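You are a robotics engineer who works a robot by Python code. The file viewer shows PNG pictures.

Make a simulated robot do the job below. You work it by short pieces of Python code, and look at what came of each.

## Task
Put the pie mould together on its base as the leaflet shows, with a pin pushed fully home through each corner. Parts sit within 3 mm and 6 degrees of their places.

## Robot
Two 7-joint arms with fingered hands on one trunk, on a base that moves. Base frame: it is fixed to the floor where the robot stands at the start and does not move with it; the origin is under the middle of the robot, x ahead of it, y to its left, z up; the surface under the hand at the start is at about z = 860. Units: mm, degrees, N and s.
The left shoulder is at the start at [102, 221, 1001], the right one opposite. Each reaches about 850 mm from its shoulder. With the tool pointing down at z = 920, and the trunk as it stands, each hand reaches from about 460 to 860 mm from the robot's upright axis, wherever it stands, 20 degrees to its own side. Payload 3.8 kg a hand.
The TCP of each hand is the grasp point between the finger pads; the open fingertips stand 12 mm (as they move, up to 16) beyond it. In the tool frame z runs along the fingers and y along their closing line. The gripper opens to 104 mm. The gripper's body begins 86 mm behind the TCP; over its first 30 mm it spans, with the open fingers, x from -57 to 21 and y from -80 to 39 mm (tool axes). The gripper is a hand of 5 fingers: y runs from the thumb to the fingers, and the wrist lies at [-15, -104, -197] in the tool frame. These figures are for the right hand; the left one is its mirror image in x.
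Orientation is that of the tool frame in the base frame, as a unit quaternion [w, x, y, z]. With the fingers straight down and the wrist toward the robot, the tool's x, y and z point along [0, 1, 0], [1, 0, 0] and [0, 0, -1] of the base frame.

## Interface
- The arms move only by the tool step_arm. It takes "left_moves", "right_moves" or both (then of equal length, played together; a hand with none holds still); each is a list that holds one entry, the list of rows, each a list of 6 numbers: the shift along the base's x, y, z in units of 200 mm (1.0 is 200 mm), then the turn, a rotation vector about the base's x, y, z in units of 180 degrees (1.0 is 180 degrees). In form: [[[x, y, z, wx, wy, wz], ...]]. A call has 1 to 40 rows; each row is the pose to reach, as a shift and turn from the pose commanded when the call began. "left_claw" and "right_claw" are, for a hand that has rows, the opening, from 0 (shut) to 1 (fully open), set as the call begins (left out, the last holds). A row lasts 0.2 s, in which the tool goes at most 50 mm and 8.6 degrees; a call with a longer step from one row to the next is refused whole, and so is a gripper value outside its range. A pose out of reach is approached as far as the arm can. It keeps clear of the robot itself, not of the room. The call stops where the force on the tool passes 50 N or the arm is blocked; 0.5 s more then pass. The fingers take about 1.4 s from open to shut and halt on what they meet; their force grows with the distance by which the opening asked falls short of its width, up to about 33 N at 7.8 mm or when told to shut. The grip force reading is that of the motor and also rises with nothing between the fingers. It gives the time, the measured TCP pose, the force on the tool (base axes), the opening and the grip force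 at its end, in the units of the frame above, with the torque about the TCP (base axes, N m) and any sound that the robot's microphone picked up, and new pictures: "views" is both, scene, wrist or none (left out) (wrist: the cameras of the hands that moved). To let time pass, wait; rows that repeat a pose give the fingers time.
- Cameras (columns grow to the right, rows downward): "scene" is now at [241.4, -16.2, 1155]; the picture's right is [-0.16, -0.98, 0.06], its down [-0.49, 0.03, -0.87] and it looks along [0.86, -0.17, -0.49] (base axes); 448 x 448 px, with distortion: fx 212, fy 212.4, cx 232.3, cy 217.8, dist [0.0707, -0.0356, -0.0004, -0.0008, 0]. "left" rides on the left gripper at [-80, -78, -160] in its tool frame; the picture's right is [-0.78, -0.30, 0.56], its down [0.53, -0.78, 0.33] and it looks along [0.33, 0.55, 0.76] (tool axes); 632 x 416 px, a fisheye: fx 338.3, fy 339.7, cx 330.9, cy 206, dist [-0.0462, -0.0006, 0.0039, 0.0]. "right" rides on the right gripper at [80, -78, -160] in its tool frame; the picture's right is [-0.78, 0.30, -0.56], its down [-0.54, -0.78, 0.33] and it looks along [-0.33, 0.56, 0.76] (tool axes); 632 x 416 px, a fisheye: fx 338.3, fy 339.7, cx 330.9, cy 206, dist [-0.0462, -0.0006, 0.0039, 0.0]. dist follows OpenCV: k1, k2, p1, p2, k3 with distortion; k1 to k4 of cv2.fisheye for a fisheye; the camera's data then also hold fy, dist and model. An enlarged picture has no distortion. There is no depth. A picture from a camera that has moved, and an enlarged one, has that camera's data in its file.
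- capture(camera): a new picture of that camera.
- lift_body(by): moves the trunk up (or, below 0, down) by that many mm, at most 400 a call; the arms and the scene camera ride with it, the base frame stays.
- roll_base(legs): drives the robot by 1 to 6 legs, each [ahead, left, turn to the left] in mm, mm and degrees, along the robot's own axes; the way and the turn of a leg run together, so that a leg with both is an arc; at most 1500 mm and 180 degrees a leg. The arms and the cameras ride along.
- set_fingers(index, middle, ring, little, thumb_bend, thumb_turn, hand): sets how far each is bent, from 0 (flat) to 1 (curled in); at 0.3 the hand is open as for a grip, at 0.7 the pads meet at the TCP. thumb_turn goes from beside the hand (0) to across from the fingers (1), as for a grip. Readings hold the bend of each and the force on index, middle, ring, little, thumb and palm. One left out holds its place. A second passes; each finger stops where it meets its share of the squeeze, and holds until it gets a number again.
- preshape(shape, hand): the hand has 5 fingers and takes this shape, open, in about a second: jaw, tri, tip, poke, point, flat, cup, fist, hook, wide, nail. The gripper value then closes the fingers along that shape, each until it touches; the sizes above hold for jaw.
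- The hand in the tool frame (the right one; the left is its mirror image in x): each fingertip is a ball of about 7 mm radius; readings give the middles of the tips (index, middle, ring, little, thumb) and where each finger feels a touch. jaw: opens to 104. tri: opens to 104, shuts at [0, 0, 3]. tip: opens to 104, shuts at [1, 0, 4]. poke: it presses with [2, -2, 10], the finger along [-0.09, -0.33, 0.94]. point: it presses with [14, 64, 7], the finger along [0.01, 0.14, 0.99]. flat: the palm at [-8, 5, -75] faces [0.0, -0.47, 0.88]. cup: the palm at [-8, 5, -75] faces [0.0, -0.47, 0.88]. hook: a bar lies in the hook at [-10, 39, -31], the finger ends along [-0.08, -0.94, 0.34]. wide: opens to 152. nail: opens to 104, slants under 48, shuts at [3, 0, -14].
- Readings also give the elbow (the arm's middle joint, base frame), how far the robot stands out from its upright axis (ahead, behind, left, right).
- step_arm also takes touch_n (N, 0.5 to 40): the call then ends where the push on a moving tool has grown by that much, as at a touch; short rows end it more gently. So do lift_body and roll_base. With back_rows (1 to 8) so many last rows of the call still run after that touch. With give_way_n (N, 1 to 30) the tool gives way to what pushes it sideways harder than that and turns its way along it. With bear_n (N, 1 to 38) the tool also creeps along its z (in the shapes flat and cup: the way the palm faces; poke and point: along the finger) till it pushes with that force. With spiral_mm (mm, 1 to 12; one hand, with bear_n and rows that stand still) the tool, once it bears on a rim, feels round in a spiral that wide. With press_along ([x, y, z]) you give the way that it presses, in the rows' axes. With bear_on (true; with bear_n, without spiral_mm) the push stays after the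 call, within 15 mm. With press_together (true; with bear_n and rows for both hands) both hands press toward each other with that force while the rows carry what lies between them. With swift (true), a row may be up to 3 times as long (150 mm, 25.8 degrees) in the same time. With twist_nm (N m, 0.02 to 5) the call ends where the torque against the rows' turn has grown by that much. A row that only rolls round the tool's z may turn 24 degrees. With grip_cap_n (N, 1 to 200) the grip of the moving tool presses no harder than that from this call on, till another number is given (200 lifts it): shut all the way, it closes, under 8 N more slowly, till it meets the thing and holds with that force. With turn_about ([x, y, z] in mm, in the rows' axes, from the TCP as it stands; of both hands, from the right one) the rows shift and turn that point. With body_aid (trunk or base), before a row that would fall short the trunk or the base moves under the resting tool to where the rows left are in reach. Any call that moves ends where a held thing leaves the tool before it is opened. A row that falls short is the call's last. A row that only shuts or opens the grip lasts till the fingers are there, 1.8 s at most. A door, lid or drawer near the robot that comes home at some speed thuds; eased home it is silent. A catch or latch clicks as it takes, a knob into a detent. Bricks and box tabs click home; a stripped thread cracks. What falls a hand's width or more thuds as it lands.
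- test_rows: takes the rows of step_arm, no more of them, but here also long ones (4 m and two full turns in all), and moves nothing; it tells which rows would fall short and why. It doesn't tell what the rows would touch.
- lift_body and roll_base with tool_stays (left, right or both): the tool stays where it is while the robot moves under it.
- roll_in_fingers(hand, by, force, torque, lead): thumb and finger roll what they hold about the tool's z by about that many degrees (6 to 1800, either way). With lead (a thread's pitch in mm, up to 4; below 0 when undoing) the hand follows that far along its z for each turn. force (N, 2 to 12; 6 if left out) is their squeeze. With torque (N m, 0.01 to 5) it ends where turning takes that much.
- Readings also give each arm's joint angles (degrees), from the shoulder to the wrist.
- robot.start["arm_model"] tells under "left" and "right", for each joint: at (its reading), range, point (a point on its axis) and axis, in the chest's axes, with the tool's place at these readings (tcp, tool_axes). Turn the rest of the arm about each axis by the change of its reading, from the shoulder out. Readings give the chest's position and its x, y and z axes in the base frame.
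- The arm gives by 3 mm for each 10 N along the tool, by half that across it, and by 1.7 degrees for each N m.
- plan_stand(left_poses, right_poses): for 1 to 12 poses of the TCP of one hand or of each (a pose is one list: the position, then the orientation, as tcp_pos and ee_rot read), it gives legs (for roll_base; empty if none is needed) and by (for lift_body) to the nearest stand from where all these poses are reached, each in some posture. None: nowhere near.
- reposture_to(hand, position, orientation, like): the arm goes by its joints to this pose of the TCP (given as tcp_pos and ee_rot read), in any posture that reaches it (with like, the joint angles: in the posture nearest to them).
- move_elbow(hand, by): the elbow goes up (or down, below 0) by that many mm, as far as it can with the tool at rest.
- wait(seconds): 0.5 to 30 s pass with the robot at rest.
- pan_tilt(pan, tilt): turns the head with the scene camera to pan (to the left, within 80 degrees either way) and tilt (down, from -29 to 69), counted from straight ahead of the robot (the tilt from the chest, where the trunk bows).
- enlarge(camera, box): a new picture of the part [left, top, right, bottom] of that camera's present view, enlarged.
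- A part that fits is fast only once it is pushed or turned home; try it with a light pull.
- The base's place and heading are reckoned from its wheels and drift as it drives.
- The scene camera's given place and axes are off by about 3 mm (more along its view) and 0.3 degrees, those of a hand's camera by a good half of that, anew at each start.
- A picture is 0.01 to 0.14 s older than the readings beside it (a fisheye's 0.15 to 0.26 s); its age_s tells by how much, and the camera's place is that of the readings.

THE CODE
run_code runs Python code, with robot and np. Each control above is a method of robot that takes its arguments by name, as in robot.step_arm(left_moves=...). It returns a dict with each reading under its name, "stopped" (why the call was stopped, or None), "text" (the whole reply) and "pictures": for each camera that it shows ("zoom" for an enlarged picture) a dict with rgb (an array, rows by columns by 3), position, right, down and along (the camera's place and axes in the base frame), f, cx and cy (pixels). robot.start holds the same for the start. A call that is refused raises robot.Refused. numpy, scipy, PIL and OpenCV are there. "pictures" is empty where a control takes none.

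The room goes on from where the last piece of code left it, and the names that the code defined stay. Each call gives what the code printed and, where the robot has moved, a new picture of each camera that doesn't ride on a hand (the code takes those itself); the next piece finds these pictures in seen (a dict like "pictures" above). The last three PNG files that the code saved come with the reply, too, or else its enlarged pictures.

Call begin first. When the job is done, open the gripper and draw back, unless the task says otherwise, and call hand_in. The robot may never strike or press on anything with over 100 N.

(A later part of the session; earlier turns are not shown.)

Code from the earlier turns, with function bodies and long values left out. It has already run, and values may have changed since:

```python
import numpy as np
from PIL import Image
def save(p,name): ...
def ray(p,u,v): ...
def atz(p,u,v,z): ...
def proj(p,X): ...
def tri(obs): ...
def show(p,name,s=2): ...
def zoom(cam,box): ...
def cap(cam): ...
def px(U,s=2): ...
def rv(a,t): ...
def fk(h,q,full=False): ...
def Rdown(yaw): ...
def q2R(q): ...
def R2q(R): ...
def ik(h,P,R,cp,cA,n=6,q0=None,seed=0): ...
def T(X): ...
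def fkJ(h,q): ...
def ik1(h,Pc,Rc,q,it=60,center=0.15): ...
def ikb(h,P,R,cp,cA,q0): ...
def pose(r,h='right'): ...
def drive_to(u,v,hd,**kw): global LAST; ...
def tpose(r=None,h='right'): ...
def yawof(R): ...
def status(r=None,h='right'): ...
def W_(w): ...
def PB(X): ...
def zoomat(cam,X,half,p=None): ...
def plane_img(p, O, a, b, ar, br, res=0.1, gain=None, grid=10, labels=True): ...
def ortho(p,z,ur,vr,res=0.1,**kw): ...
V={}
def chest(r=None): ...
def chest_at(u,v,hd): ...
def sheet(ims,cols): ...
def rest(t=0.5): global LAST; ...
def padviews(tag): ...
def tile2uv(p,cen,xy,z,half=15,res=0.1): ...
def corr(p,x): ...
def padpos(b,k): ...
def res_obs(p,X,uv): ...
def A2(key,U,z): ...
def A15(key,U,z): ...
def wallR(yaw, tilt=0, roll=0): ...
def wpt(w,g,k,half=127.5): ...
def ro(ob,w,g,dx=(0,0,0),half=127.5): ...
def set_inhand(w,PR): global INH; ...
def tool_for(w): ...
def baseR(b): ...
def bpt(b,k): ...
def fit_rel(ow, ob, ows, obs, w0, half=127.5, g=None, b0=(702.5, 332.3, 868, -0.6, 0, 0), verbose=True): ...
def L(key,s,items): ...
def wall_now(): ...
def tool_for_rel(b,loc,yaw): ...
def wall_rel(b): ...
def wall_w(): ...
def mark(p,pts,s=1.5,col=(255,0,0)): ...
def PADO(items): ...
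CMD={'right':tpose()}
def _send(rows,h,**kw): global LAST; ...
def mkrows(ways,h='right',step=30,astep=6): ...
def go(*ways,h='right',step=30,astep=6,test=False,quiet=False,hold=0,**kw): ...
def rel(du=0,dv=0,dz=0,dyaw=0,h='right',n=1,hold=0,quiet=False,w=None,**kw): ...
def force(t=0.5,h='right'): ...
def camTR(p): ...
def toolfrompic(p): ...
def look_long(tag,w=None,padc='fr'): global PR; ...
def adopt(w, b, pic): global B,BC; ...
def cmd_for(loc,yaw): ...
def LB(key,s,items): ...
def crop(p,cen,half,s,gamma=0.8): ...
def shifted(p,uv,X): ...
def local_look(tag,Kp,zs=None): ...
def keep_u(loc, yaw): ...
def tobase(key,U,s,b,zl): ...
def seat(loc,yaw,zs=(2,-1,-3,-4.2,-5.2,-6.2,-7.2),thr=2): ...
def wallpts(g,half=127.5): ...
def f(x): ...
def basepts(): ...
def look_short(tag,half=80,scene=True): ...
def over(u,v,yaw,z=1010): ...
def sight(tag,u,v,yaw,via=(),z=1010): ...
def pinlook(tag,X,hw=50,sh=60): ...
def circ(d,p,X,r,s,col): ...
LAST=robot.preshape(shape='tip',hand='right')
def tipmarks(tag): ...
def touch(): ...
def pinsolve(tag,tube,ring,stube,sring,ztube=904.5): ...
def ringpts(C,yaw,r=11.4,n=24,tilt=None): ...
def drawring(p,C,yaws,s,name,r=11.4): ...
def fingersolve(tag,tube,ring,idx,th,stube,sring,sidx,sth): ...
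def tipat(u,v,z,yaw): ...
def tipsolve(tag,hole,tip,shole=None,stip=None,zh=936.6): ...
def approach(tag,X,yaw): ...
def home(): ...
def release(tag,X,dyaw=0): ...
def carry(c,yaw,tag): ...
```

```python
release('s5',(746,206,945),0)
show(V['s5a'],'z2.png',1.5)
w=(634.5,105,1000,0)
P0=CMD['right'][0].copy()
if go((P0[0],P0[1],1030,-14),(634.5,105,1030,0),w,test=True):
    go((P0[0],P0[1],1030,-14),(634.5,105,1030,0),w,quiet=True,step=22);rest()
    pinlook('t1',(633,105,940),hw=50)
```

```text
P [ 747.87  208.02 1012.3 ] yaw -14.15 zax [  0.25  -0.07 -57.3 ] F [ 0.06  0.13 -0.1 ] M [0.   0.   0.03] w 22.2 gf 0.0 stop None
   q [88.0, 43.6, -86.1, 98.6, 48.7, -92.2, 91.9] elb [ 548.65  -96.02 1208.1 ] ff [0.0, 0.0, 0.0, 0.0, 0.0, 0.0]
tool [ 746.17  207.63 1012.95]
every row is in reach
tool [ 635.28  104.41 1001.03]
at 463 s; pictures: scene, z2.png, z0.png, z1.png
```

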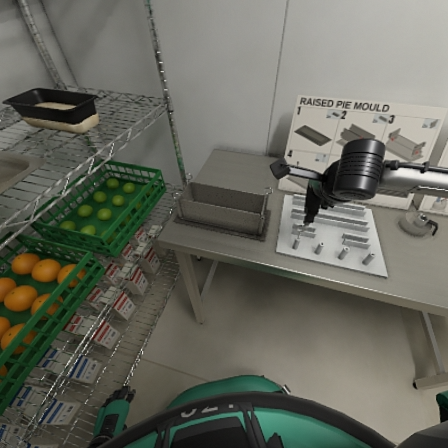

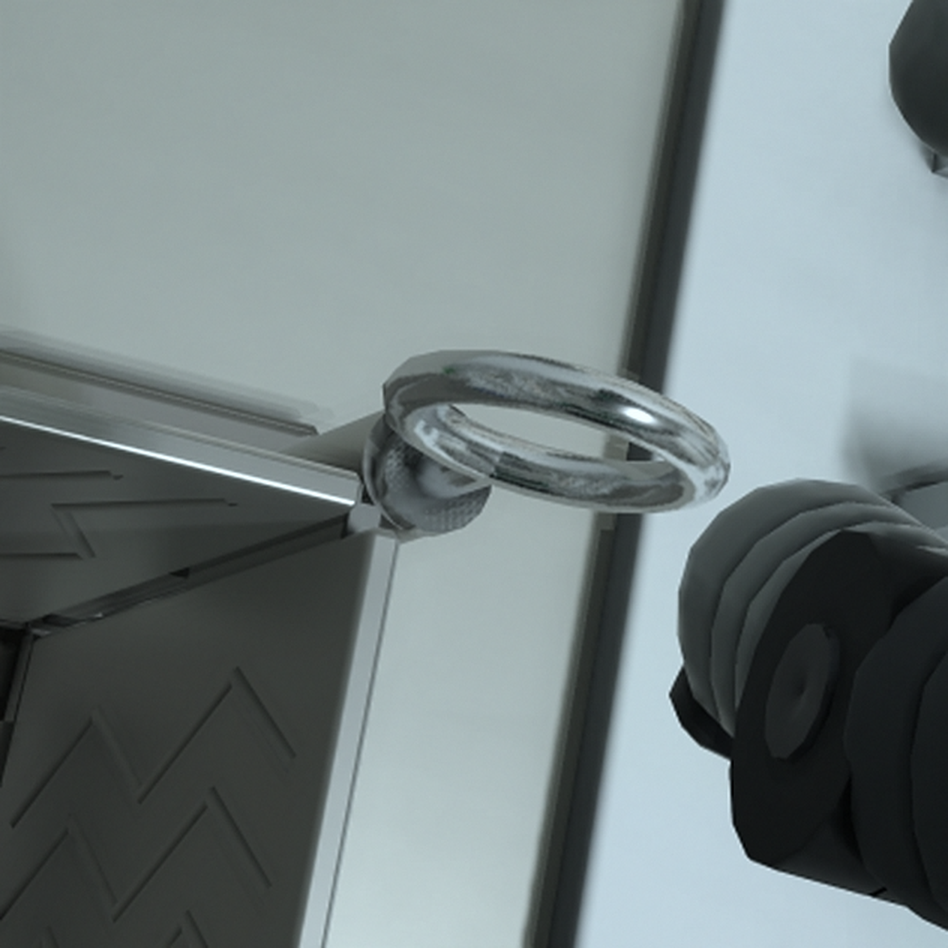

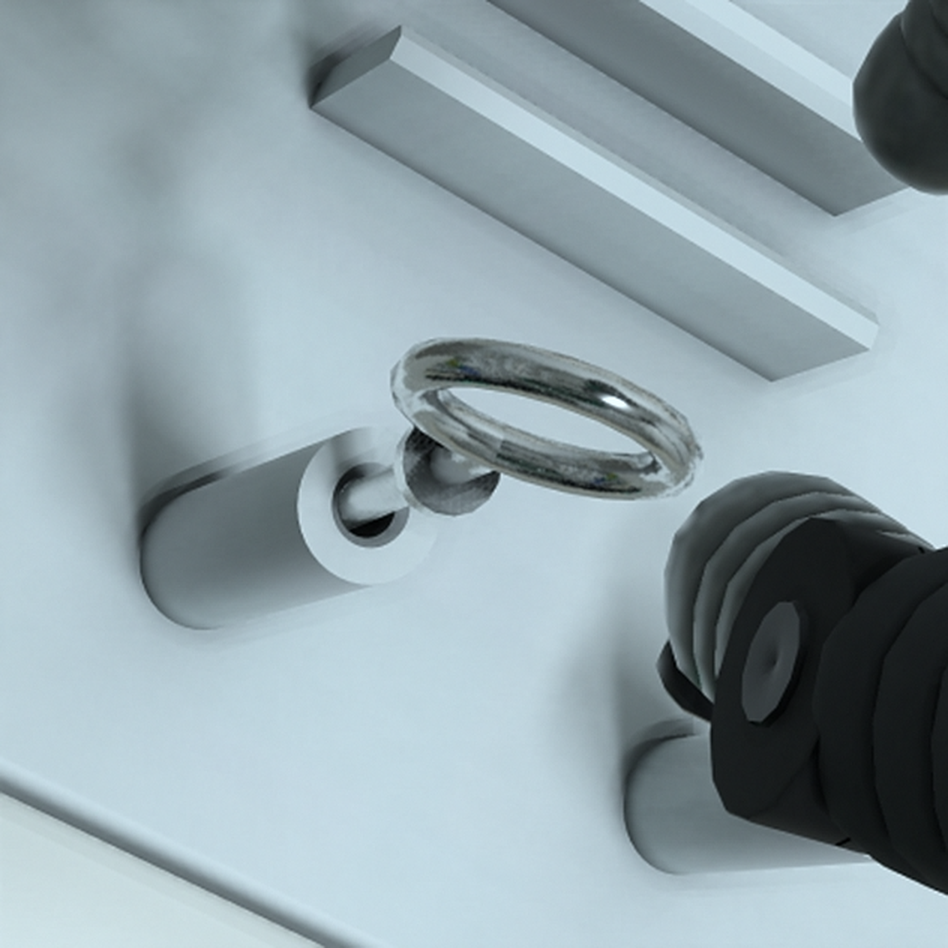

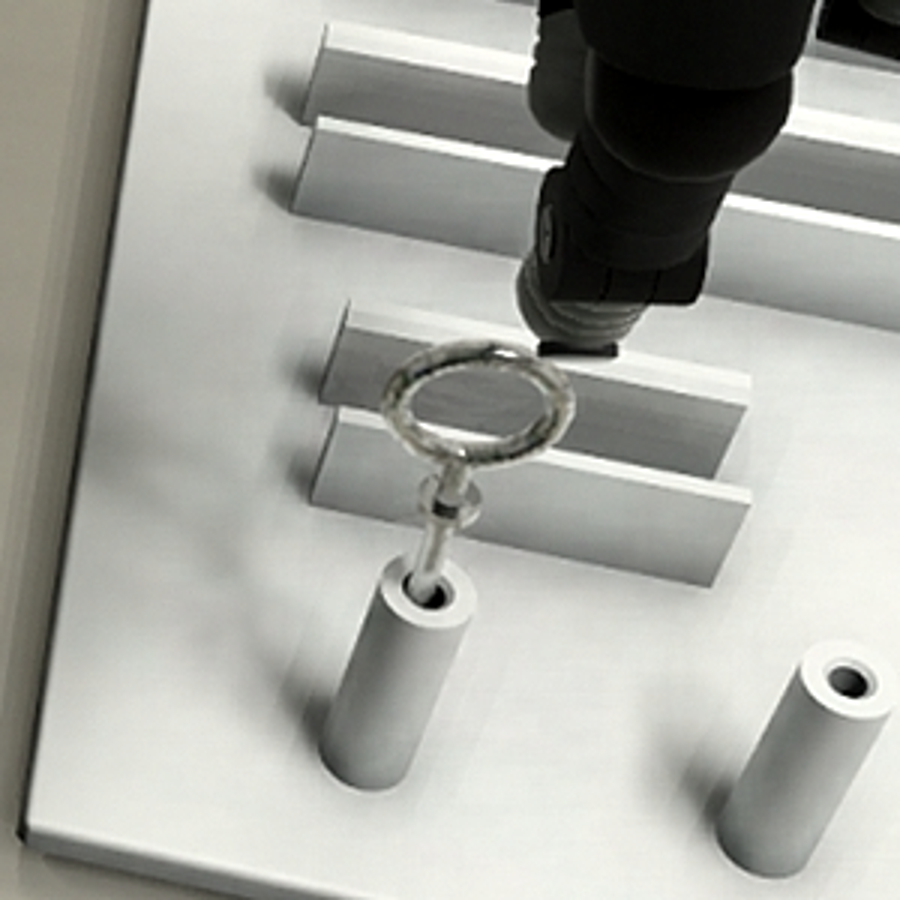

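```python
X1,s=pinsolve('t1',(370,505),(547,418),(428,592),(479,403))
tg=approach('t1',X1,-5);tg[2]=955.2
go((tg[0],tg[1],990,-5),quiet=True)
go((*tg,-5),step=8,hold=1,touch_n=3)
rest()
drawring(V['q5a'],A15('q5a',(591,420),958.3),[90,97,83],1.5,'a.png');drawring(V['s5a'],A15('s5a',(557,432),958.3),[90,97,83],1.5,'b.png')
im=Image.new('RGB',(1000,400));im.paste(Image.open('a.png').crop((340,250,840,650)),(0,0));im.paste(Image.open('b.png').crop((300,250,800,650)),(500,0));im.save('z2.png')
pinlook('t2',(633,105,945),hw=55)
```

```text
tube [633.39 101.99 904.5 ] ring tri [633.43 105.02 947.41] [0.03, 0.03] ring@947.2 [633.49 104.98 947.2 ] scene@947.2 [633.64 104.94 947.2 ]
cmd-pic [-0.78  0.59 -1.03]
target [634.24 106.48 955.98]
P [632.35 107.24 954.7 ] yaw -5.02 zax [ -0.09   0.07 -57.3 ] F [-0.55  0.33 -0.1 ] M [-0.01  0.01  0.02] w 22.2 gf 0.1 stop None
   q [76.5, 70.8, -88.0, 132.9, 39.2, -85.8, 95.3] elb [ 480.09 -223.73 1197.5 ] ff [0.1, 0.0, 0.0, 0.0, 0.0, 0.0]
tool [632.64 106.98 956.36]
at 466 s; pictures: scene, z2.png, z0.png, z1.png
```

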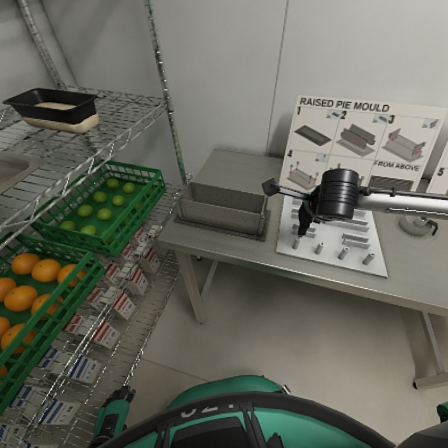

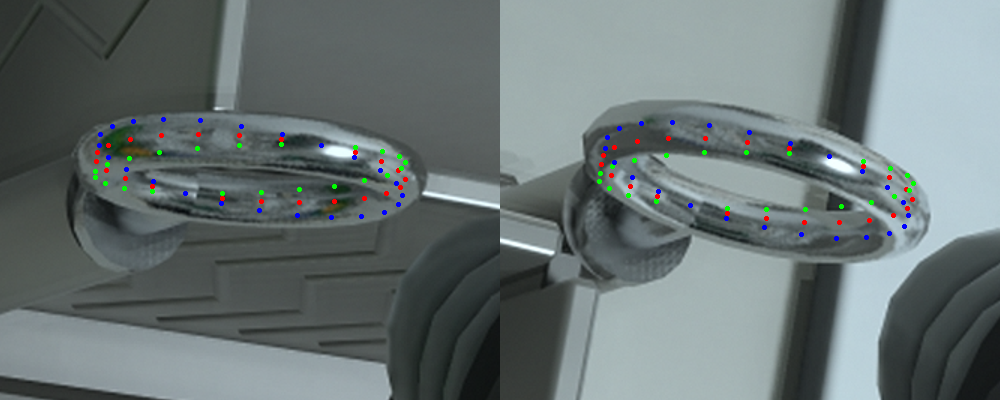

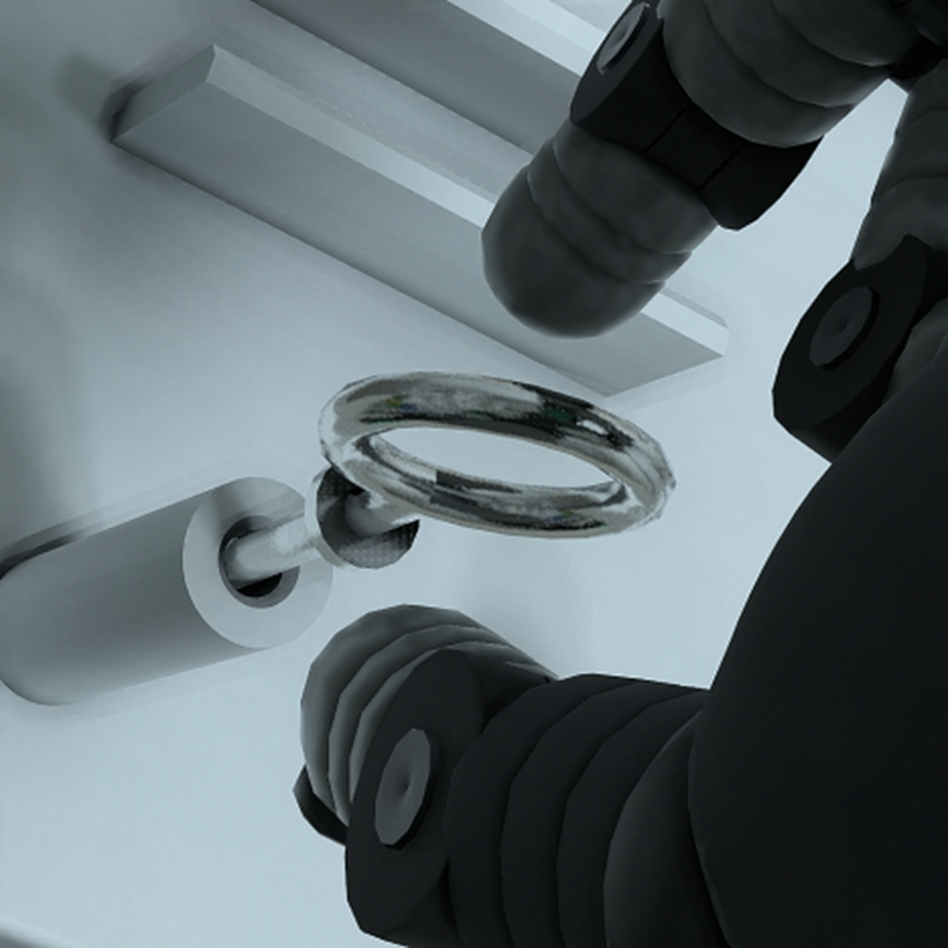

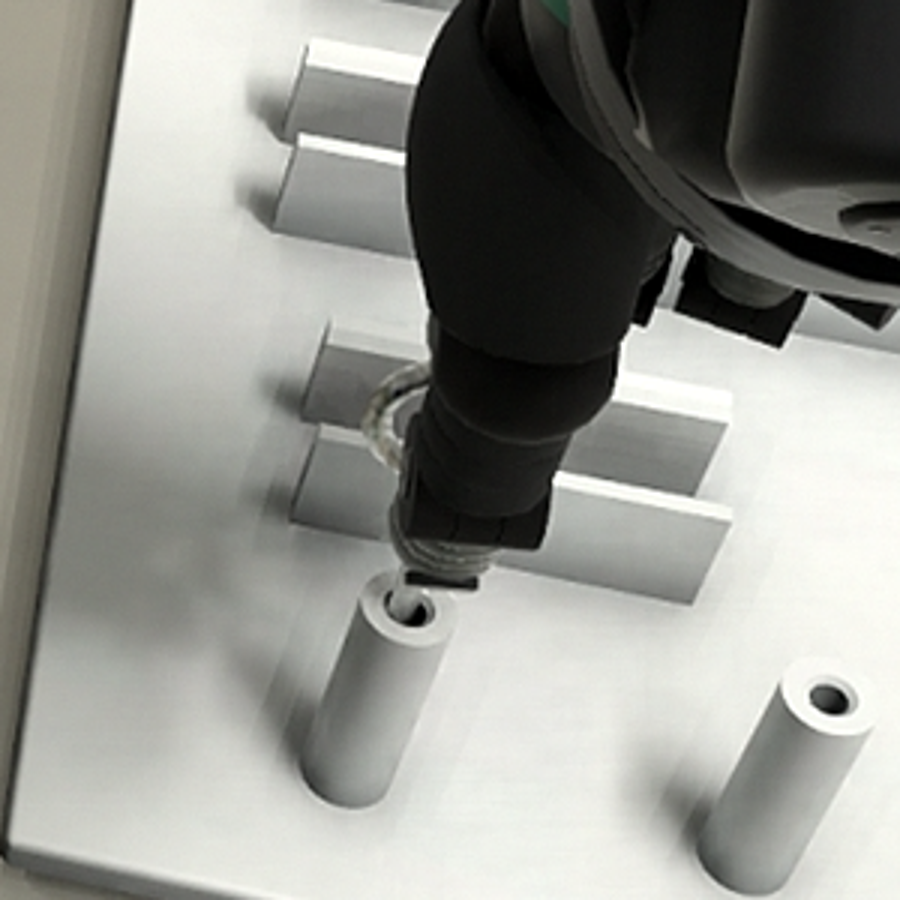

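```python
rel(0.6,-0.3,0,n=1,hold=1,quiet=True)
rel(0,0,0,n=1,hold=7,right_claw=0.0,grip_cap_n=5)
print(touch(),LAST['right_fingertips'])
rel(0,0,25,n=5,hold=1,quiet=True)
force()
pinlook('t3',(633,105,945),hw=60)
```

```text
P [634.54 107.1  955.4 ] yaw -5.11 zax [  0.    0.  -57.3] F [ 0.37  0.14 -0.5 ] M [ 0.02  0.04 -0.03] w 0.0 gf 5.2 stop None
   q [76.5, 70.8, -88.0, 132.7, 39.2, -85.7, 95.2] elb [ 477.72 -222.27 1194.5 ] ff [0.0, 0.1, 0.0, 0.0, 0.0, 0.2]
[] [[2.5, 3.7, 3.5], [-8.8, -3.3, -57.0], [-24.7, -5.9, -63.4], [-35.7, -6.4, -69.5], [-0.5, -5.7, 3.2]]
   mean F [-0.1  -0.05 -0.1 ] M [-0.02 -0.03 -0.01] z 979.5 []
tool [633.99 107.76 980.12]
at 470 s; pictures: scene, z0.png, z1.png
```

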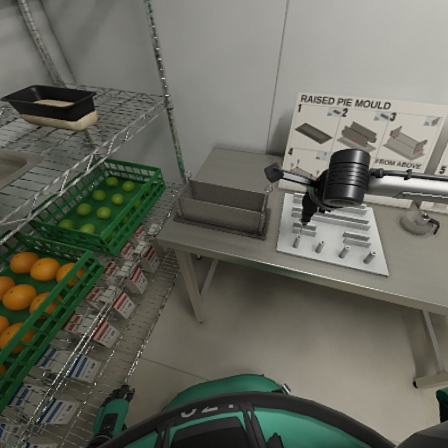

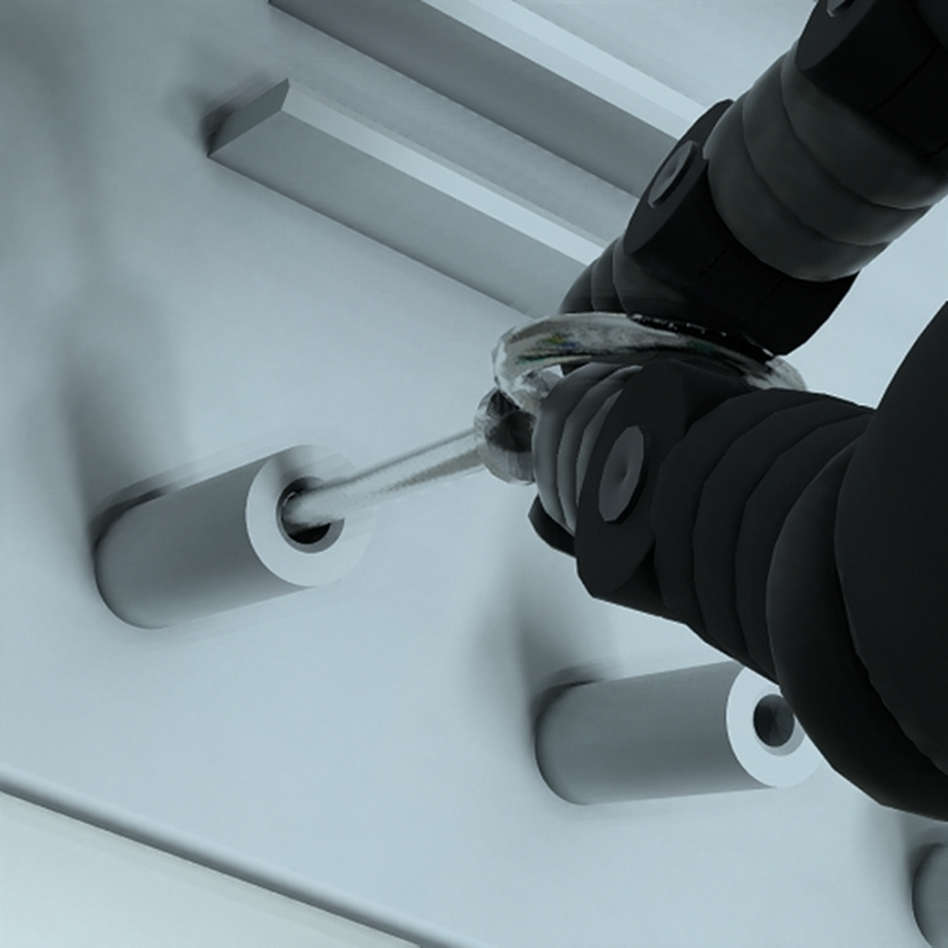

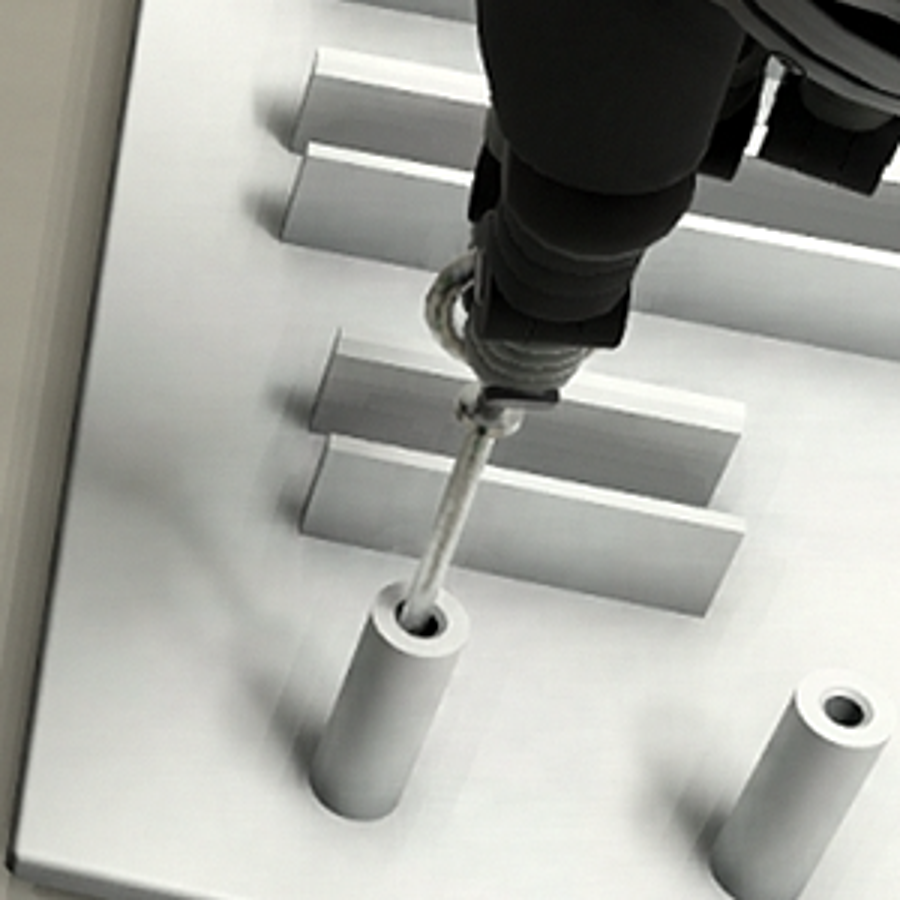

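```python
TIP=np.array([-0.1,-1.6,90.0])
carry((655.0,207.0),-14,'u1')
```

```text
every row is in reach
P [ 654.99  207.1  1045.5 ] yaw -14.00 zax [  0.23   0.26 -57.3 ] F [-0.7  -0.69  0.1 ] M [ 0.01 -0.02  0.01] w 0.0 gf 4.8 stop None
   q [90.4, 46.4, -84.5, 116.8, 53.1, -103.8, 102.4] elb [ 544.1  -111.42 1219.2 ] ff [0.0, 0.1, 0.1, 0.0, 0.1, 0.0]
tool [ 657.18  207.33 1045.43]
at 478 s; pictures: scene, z0.png, z1.png
```

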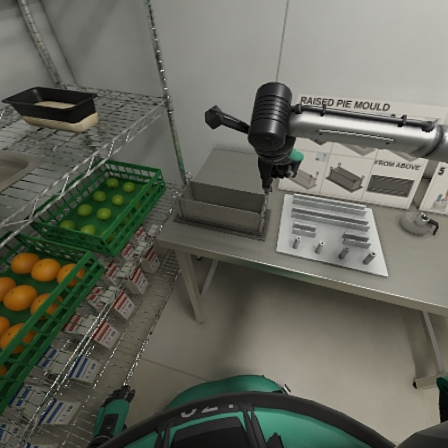

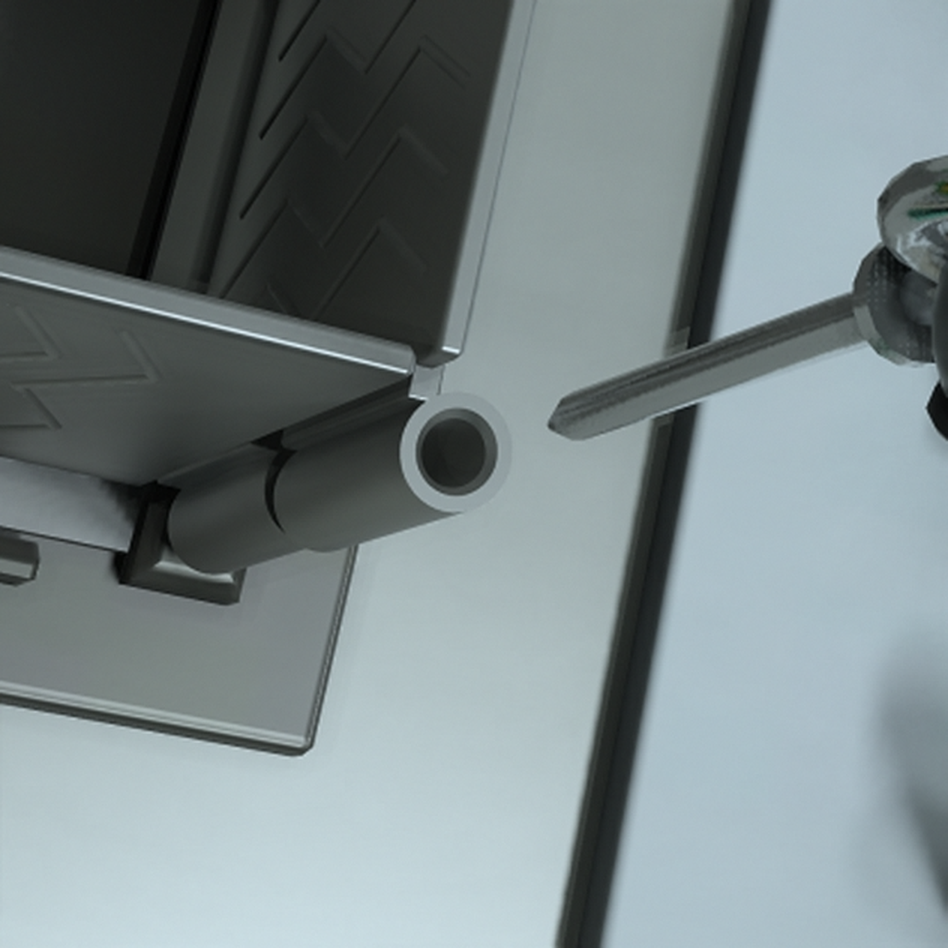

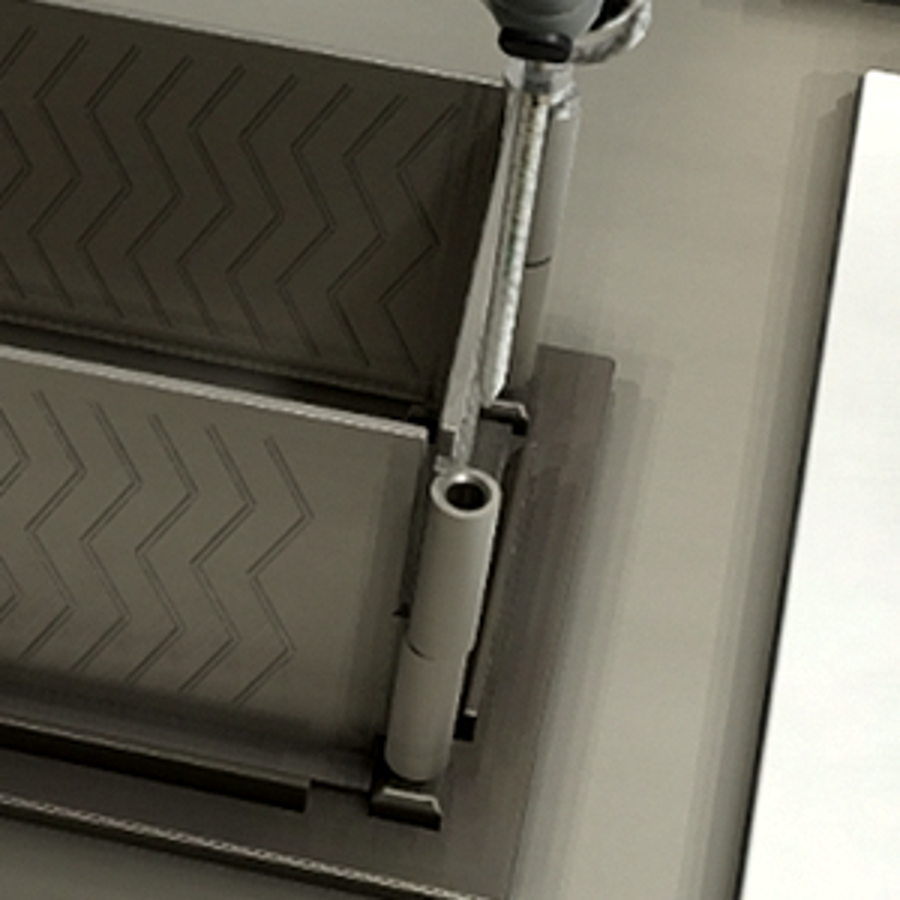

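```python
tipsolve('u1',(456,452),(548,424),(465,494),(486,407))
```

```text
hole [654.91 207.4  936.6 ] | tip(mono) rel [ 0.03 -0.72 18.83] tool [-1.4  -2.39 89.99] | model rel [ 1.11  0.35 18.83]
tip(stereo) rel [ 0.06 -0.79 18.92] [0.1, 0.1] tool [-1.45 -2.34 89.9 ]
at 478 s; pictures: none, as the robot has not moved
```

```python
rel(0,1.0,0,n=1,hold=2,quiet=True)
rel(0,0,-15.5,n=4,hold=1)
rest(1.0)
pinlook('u2',(655,207,940),hw=35)
```

```text
P [ 656.63  207.29 1027.8 ] yaw -14.00 zax [  0.24   0.1  -57.3 ] F [-0.67  0.07 -0.7 ] M [-0.01  0.02 -0.02] w 0.0 gf 4.7 stop None
   q [88.7, 46.4, -85.4, 116.8, 51.3, -102.7, 103.2] elb [ 544.8  -111.59 1213.8 ] ff [0.1, 0.0, 0.1, 0.0, 0.0, 0.0]
tool [ 656.83  207.95 1029.54]
at 481 s; pictures: scene, z0.png, z1.png
```

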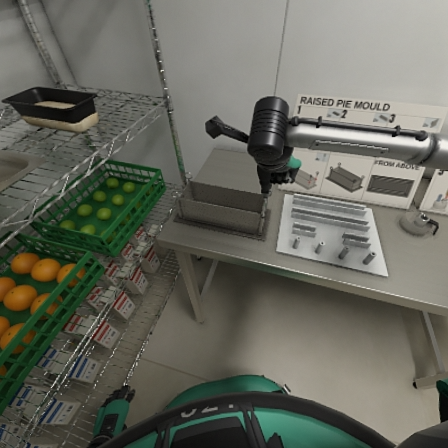

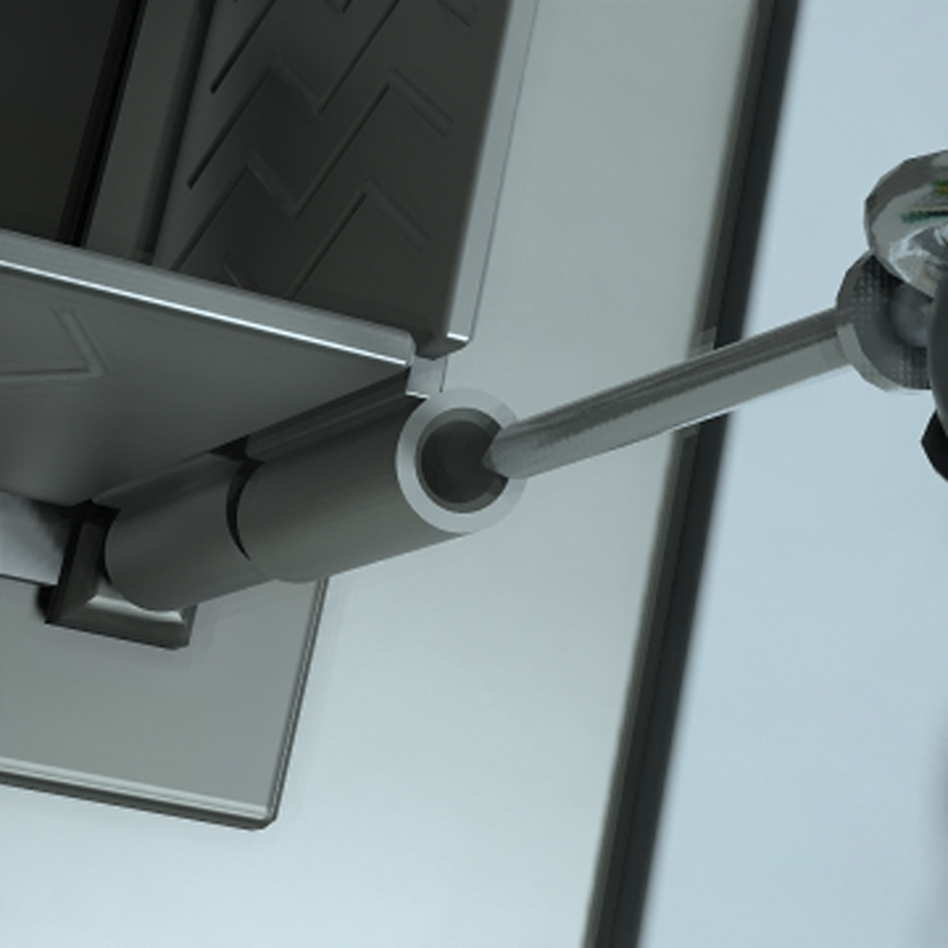

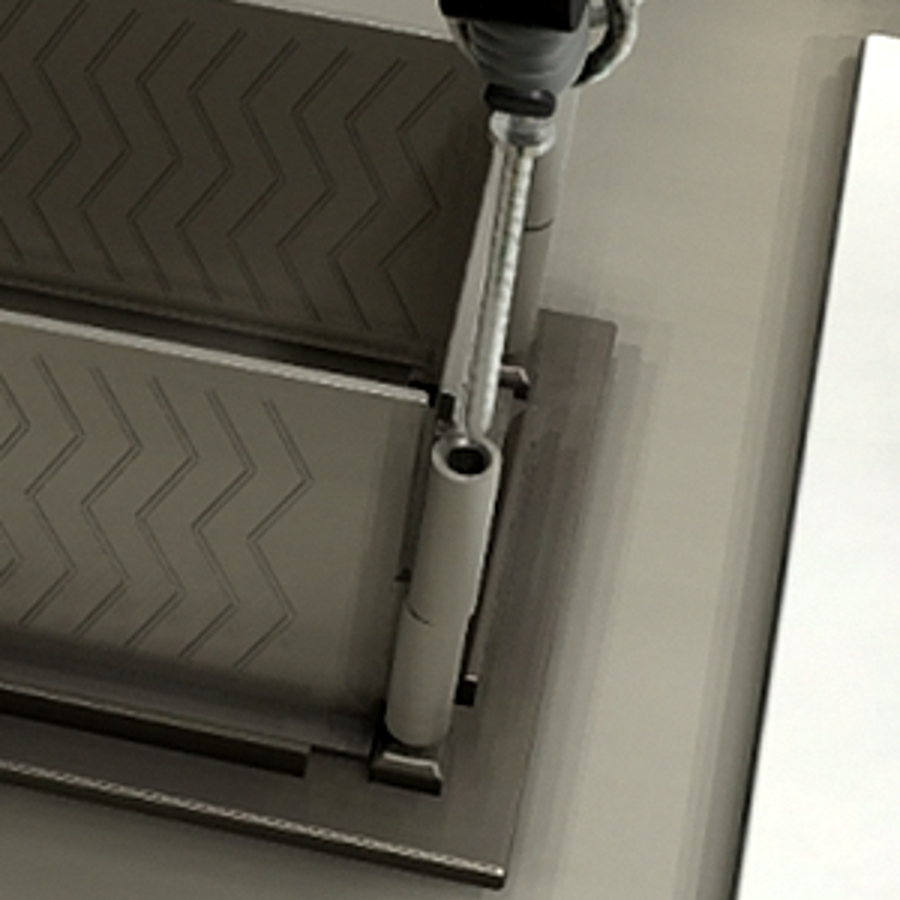

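```python
rel(0,0.4,0,n=1,hold=1,quiet=True)
rel(0,0,-28,n=9,hold=1,touch_n=3)
force()
pinlook('u3',(655,207,945),hw=45)
```

```text
P [ 656.54  209.51 1001.2 ] yaw -14.00 zax [  0.08   0.09 -57.3 ] F [0.84 0.32 0.2 ] M [-0.    0.01 -0.02] w 0.0 gf 5.3 stop None
   q [85.8, 46.0, -87.0, 116.3, 48.1, -100.6, 104.6] elb [ 540.77 -108.83 1201.6 ] ff [0.0, 0.1, 0.1, 0.1, 0.0, 0.0]
   mean F [-0.01 -0.15  0.29] M [-0.04 -0.    0.  ] z 1001.4 []
tool [ 657.1   208.79 1001.26]
at 485 s; pictures: scene, z0.png, z1.png
```

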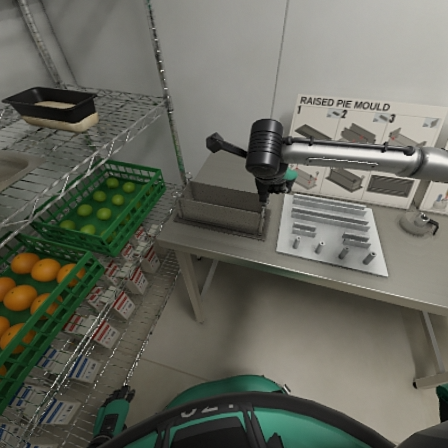

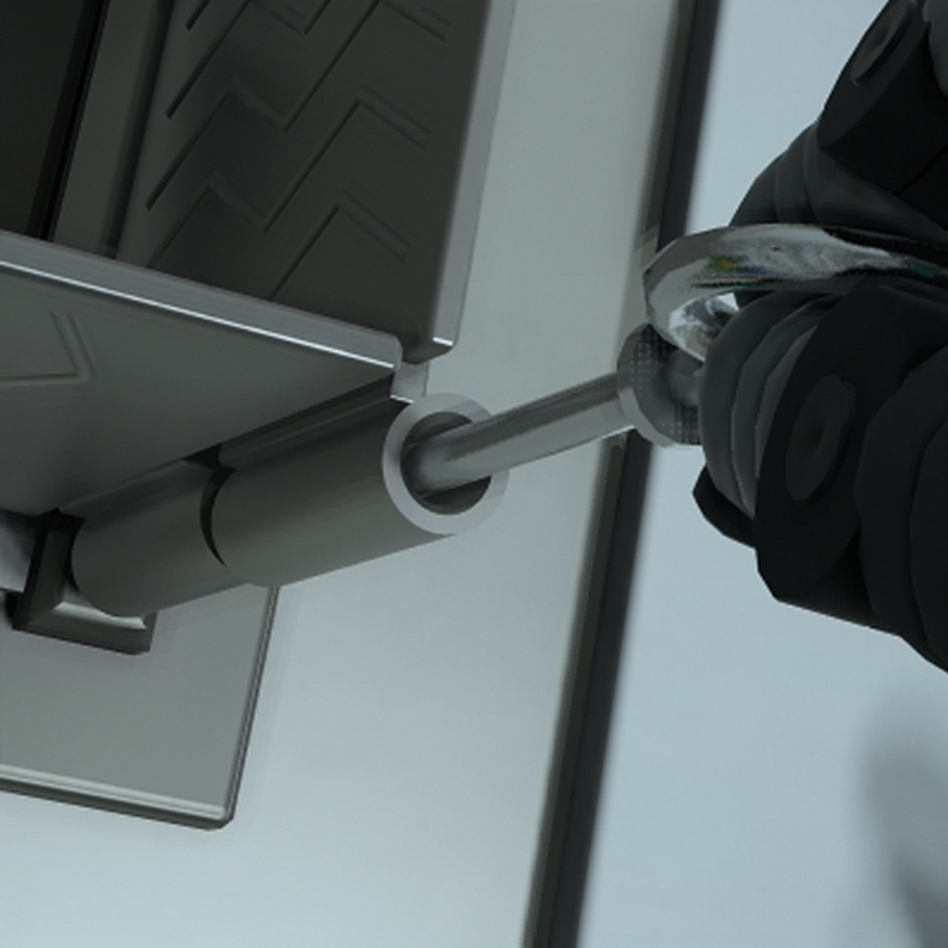

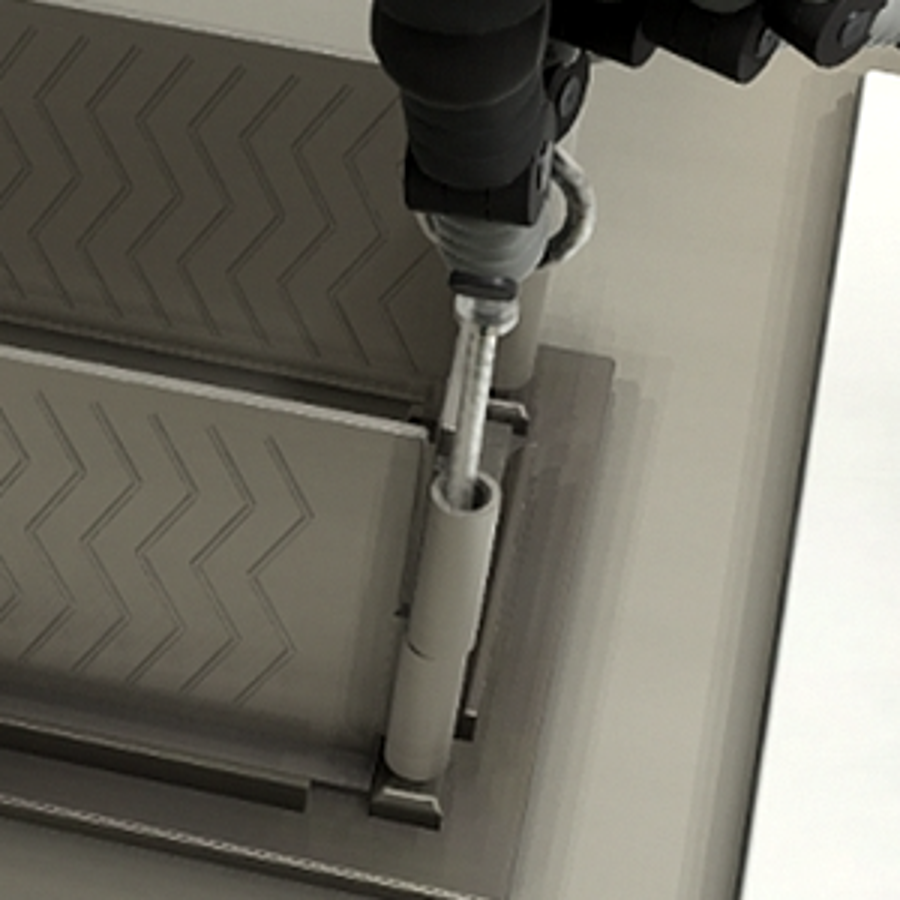

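```python
rel(-0.6,-0.6,0,quiet=True)
home()
pinlook('u4',(655,207,940),hw=45)
```

```text
mean F [-0.47  0.36 -0.12] M [-0.   -0.04  0.04] z 964.3 []
   mean F [-0.4   0.05 -0.01] M [ 0.   -0.01 -0.02] z 964.4 []
   mean F [0.39 0.12 0.13] M [-0.   -0.02  0.02] z 961.6 []
   mean F [ 0.2  -0.38  1.46] M [0.02 0.02 0.01] z 962.2 []
   mean F [0.06 0.01 4.06] M [ 0.03 -0.01 -0.03] z 960.9 []
[655.98 207.51 959.  ]
tool [655.95 208.63 961.23]
at 493 s; pictures: scene, z0.png, z1.png
```

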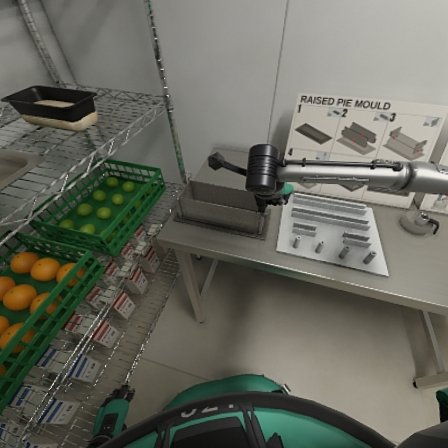

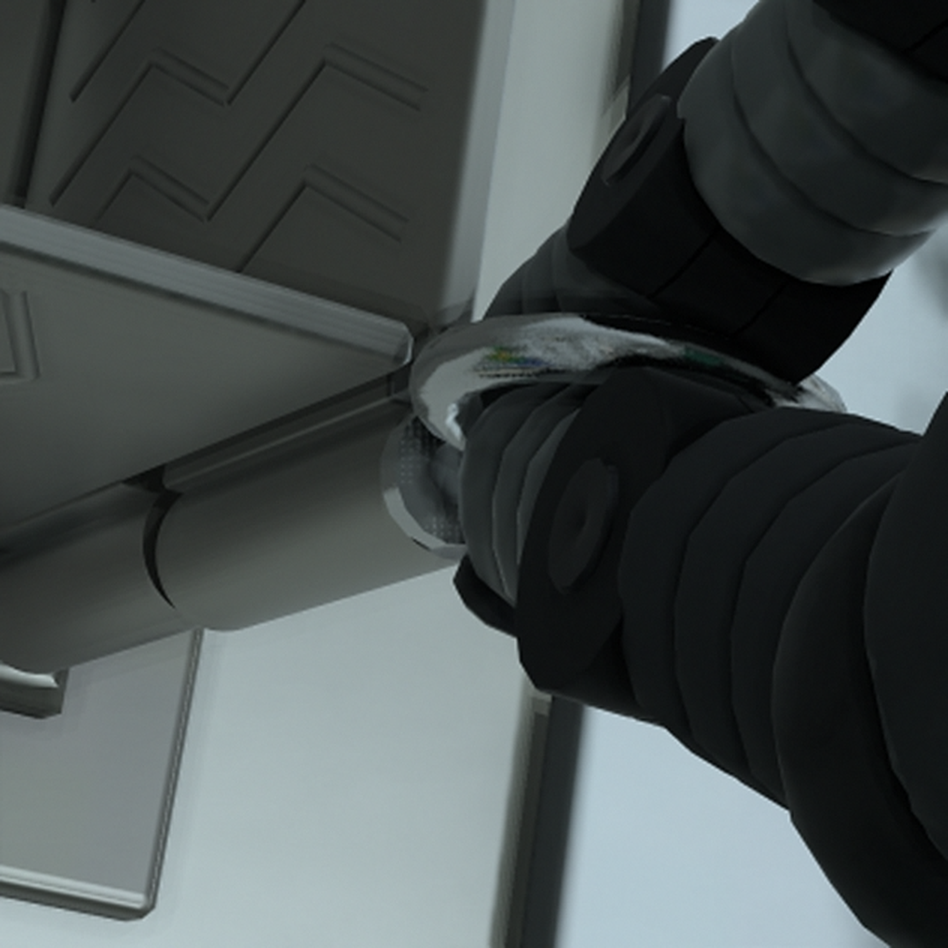

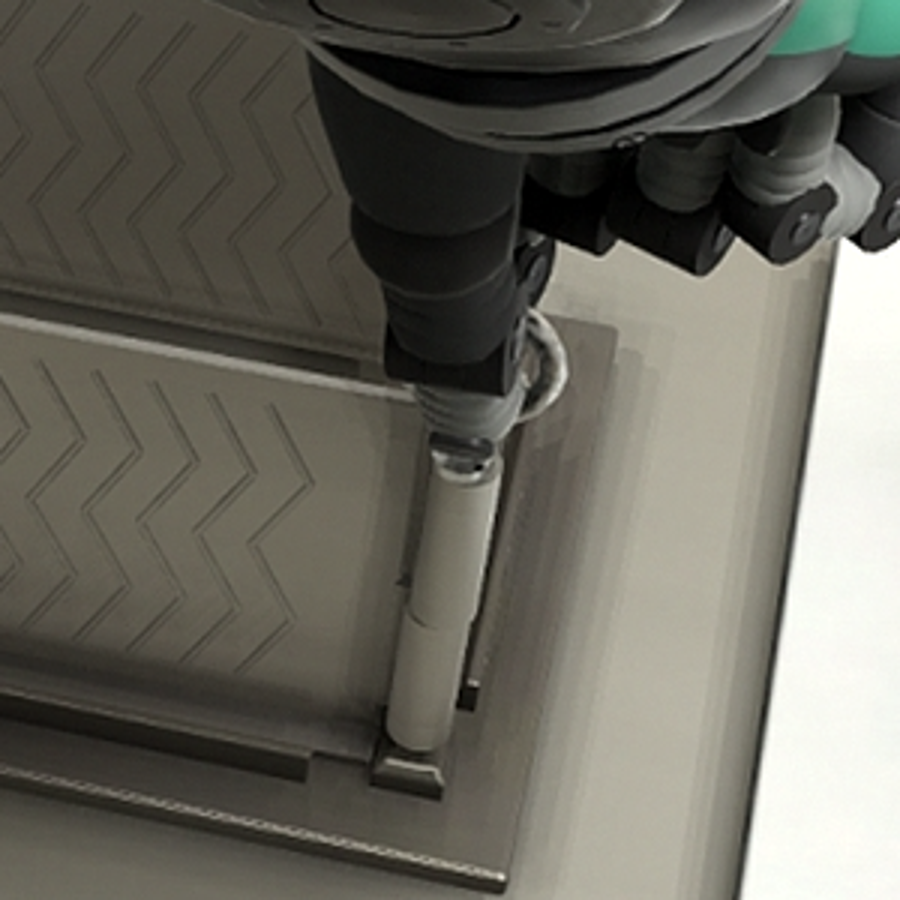

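```python
release('u5',(655,207,945),-1)
drawring(V['u5a'],A15('u5a',(575,430),958.3),[90,97,83],1.5,'z2.png')
P0=CMD['right'][0].copy()
go((P0[0],P0[1],1050,-15),(640,-40,1050,0),step=25);rest()
p=cap('scene');show(zoom('scene',[165,140,285,260]),'z0.png',2)
show(zoom('scene',[275,90,405,220]),'z1.png',2)
```

```text
P [ 654.39  208.69 1013.1 ] yaw -15.03 zax [  0.24   0.09 -57.3 ] F [-0.32 -0.01 -0.5 ] M [-0.01 -0.    0.02] w 23.1 gf 0.1 stop None
   q [87.5, 45.9, -86.8, 116.5, 49.9, -102.1, 105.1] elb [ 546.6  -108.98 1209.2 ] ff [0.1, 0.0, 0.0, 0.2, 0.1, 0.0]
tool [ 653.98  208.27 1014.81]
P [ 637.15  -39.99 1050.7 ] yaw 0.19 zax [  0.06   0.09 -57.3 ] F [ 0.31 -0.53 -0.6 ] M [ 0.01 -0.02  0.  ] w 23.1 gf 0.0 stop None
   q [90.8, 107.0, -83.5, 139.5, 61.6, -72.0, 61.0] elb [ 329.76 -312.45 1234.4 ] ff [0.0, 0.1, 0.0, 0.0, 0.0, 0.0]
at 502 s; pictures: scene, z2.png, z0.png, z1.png
```

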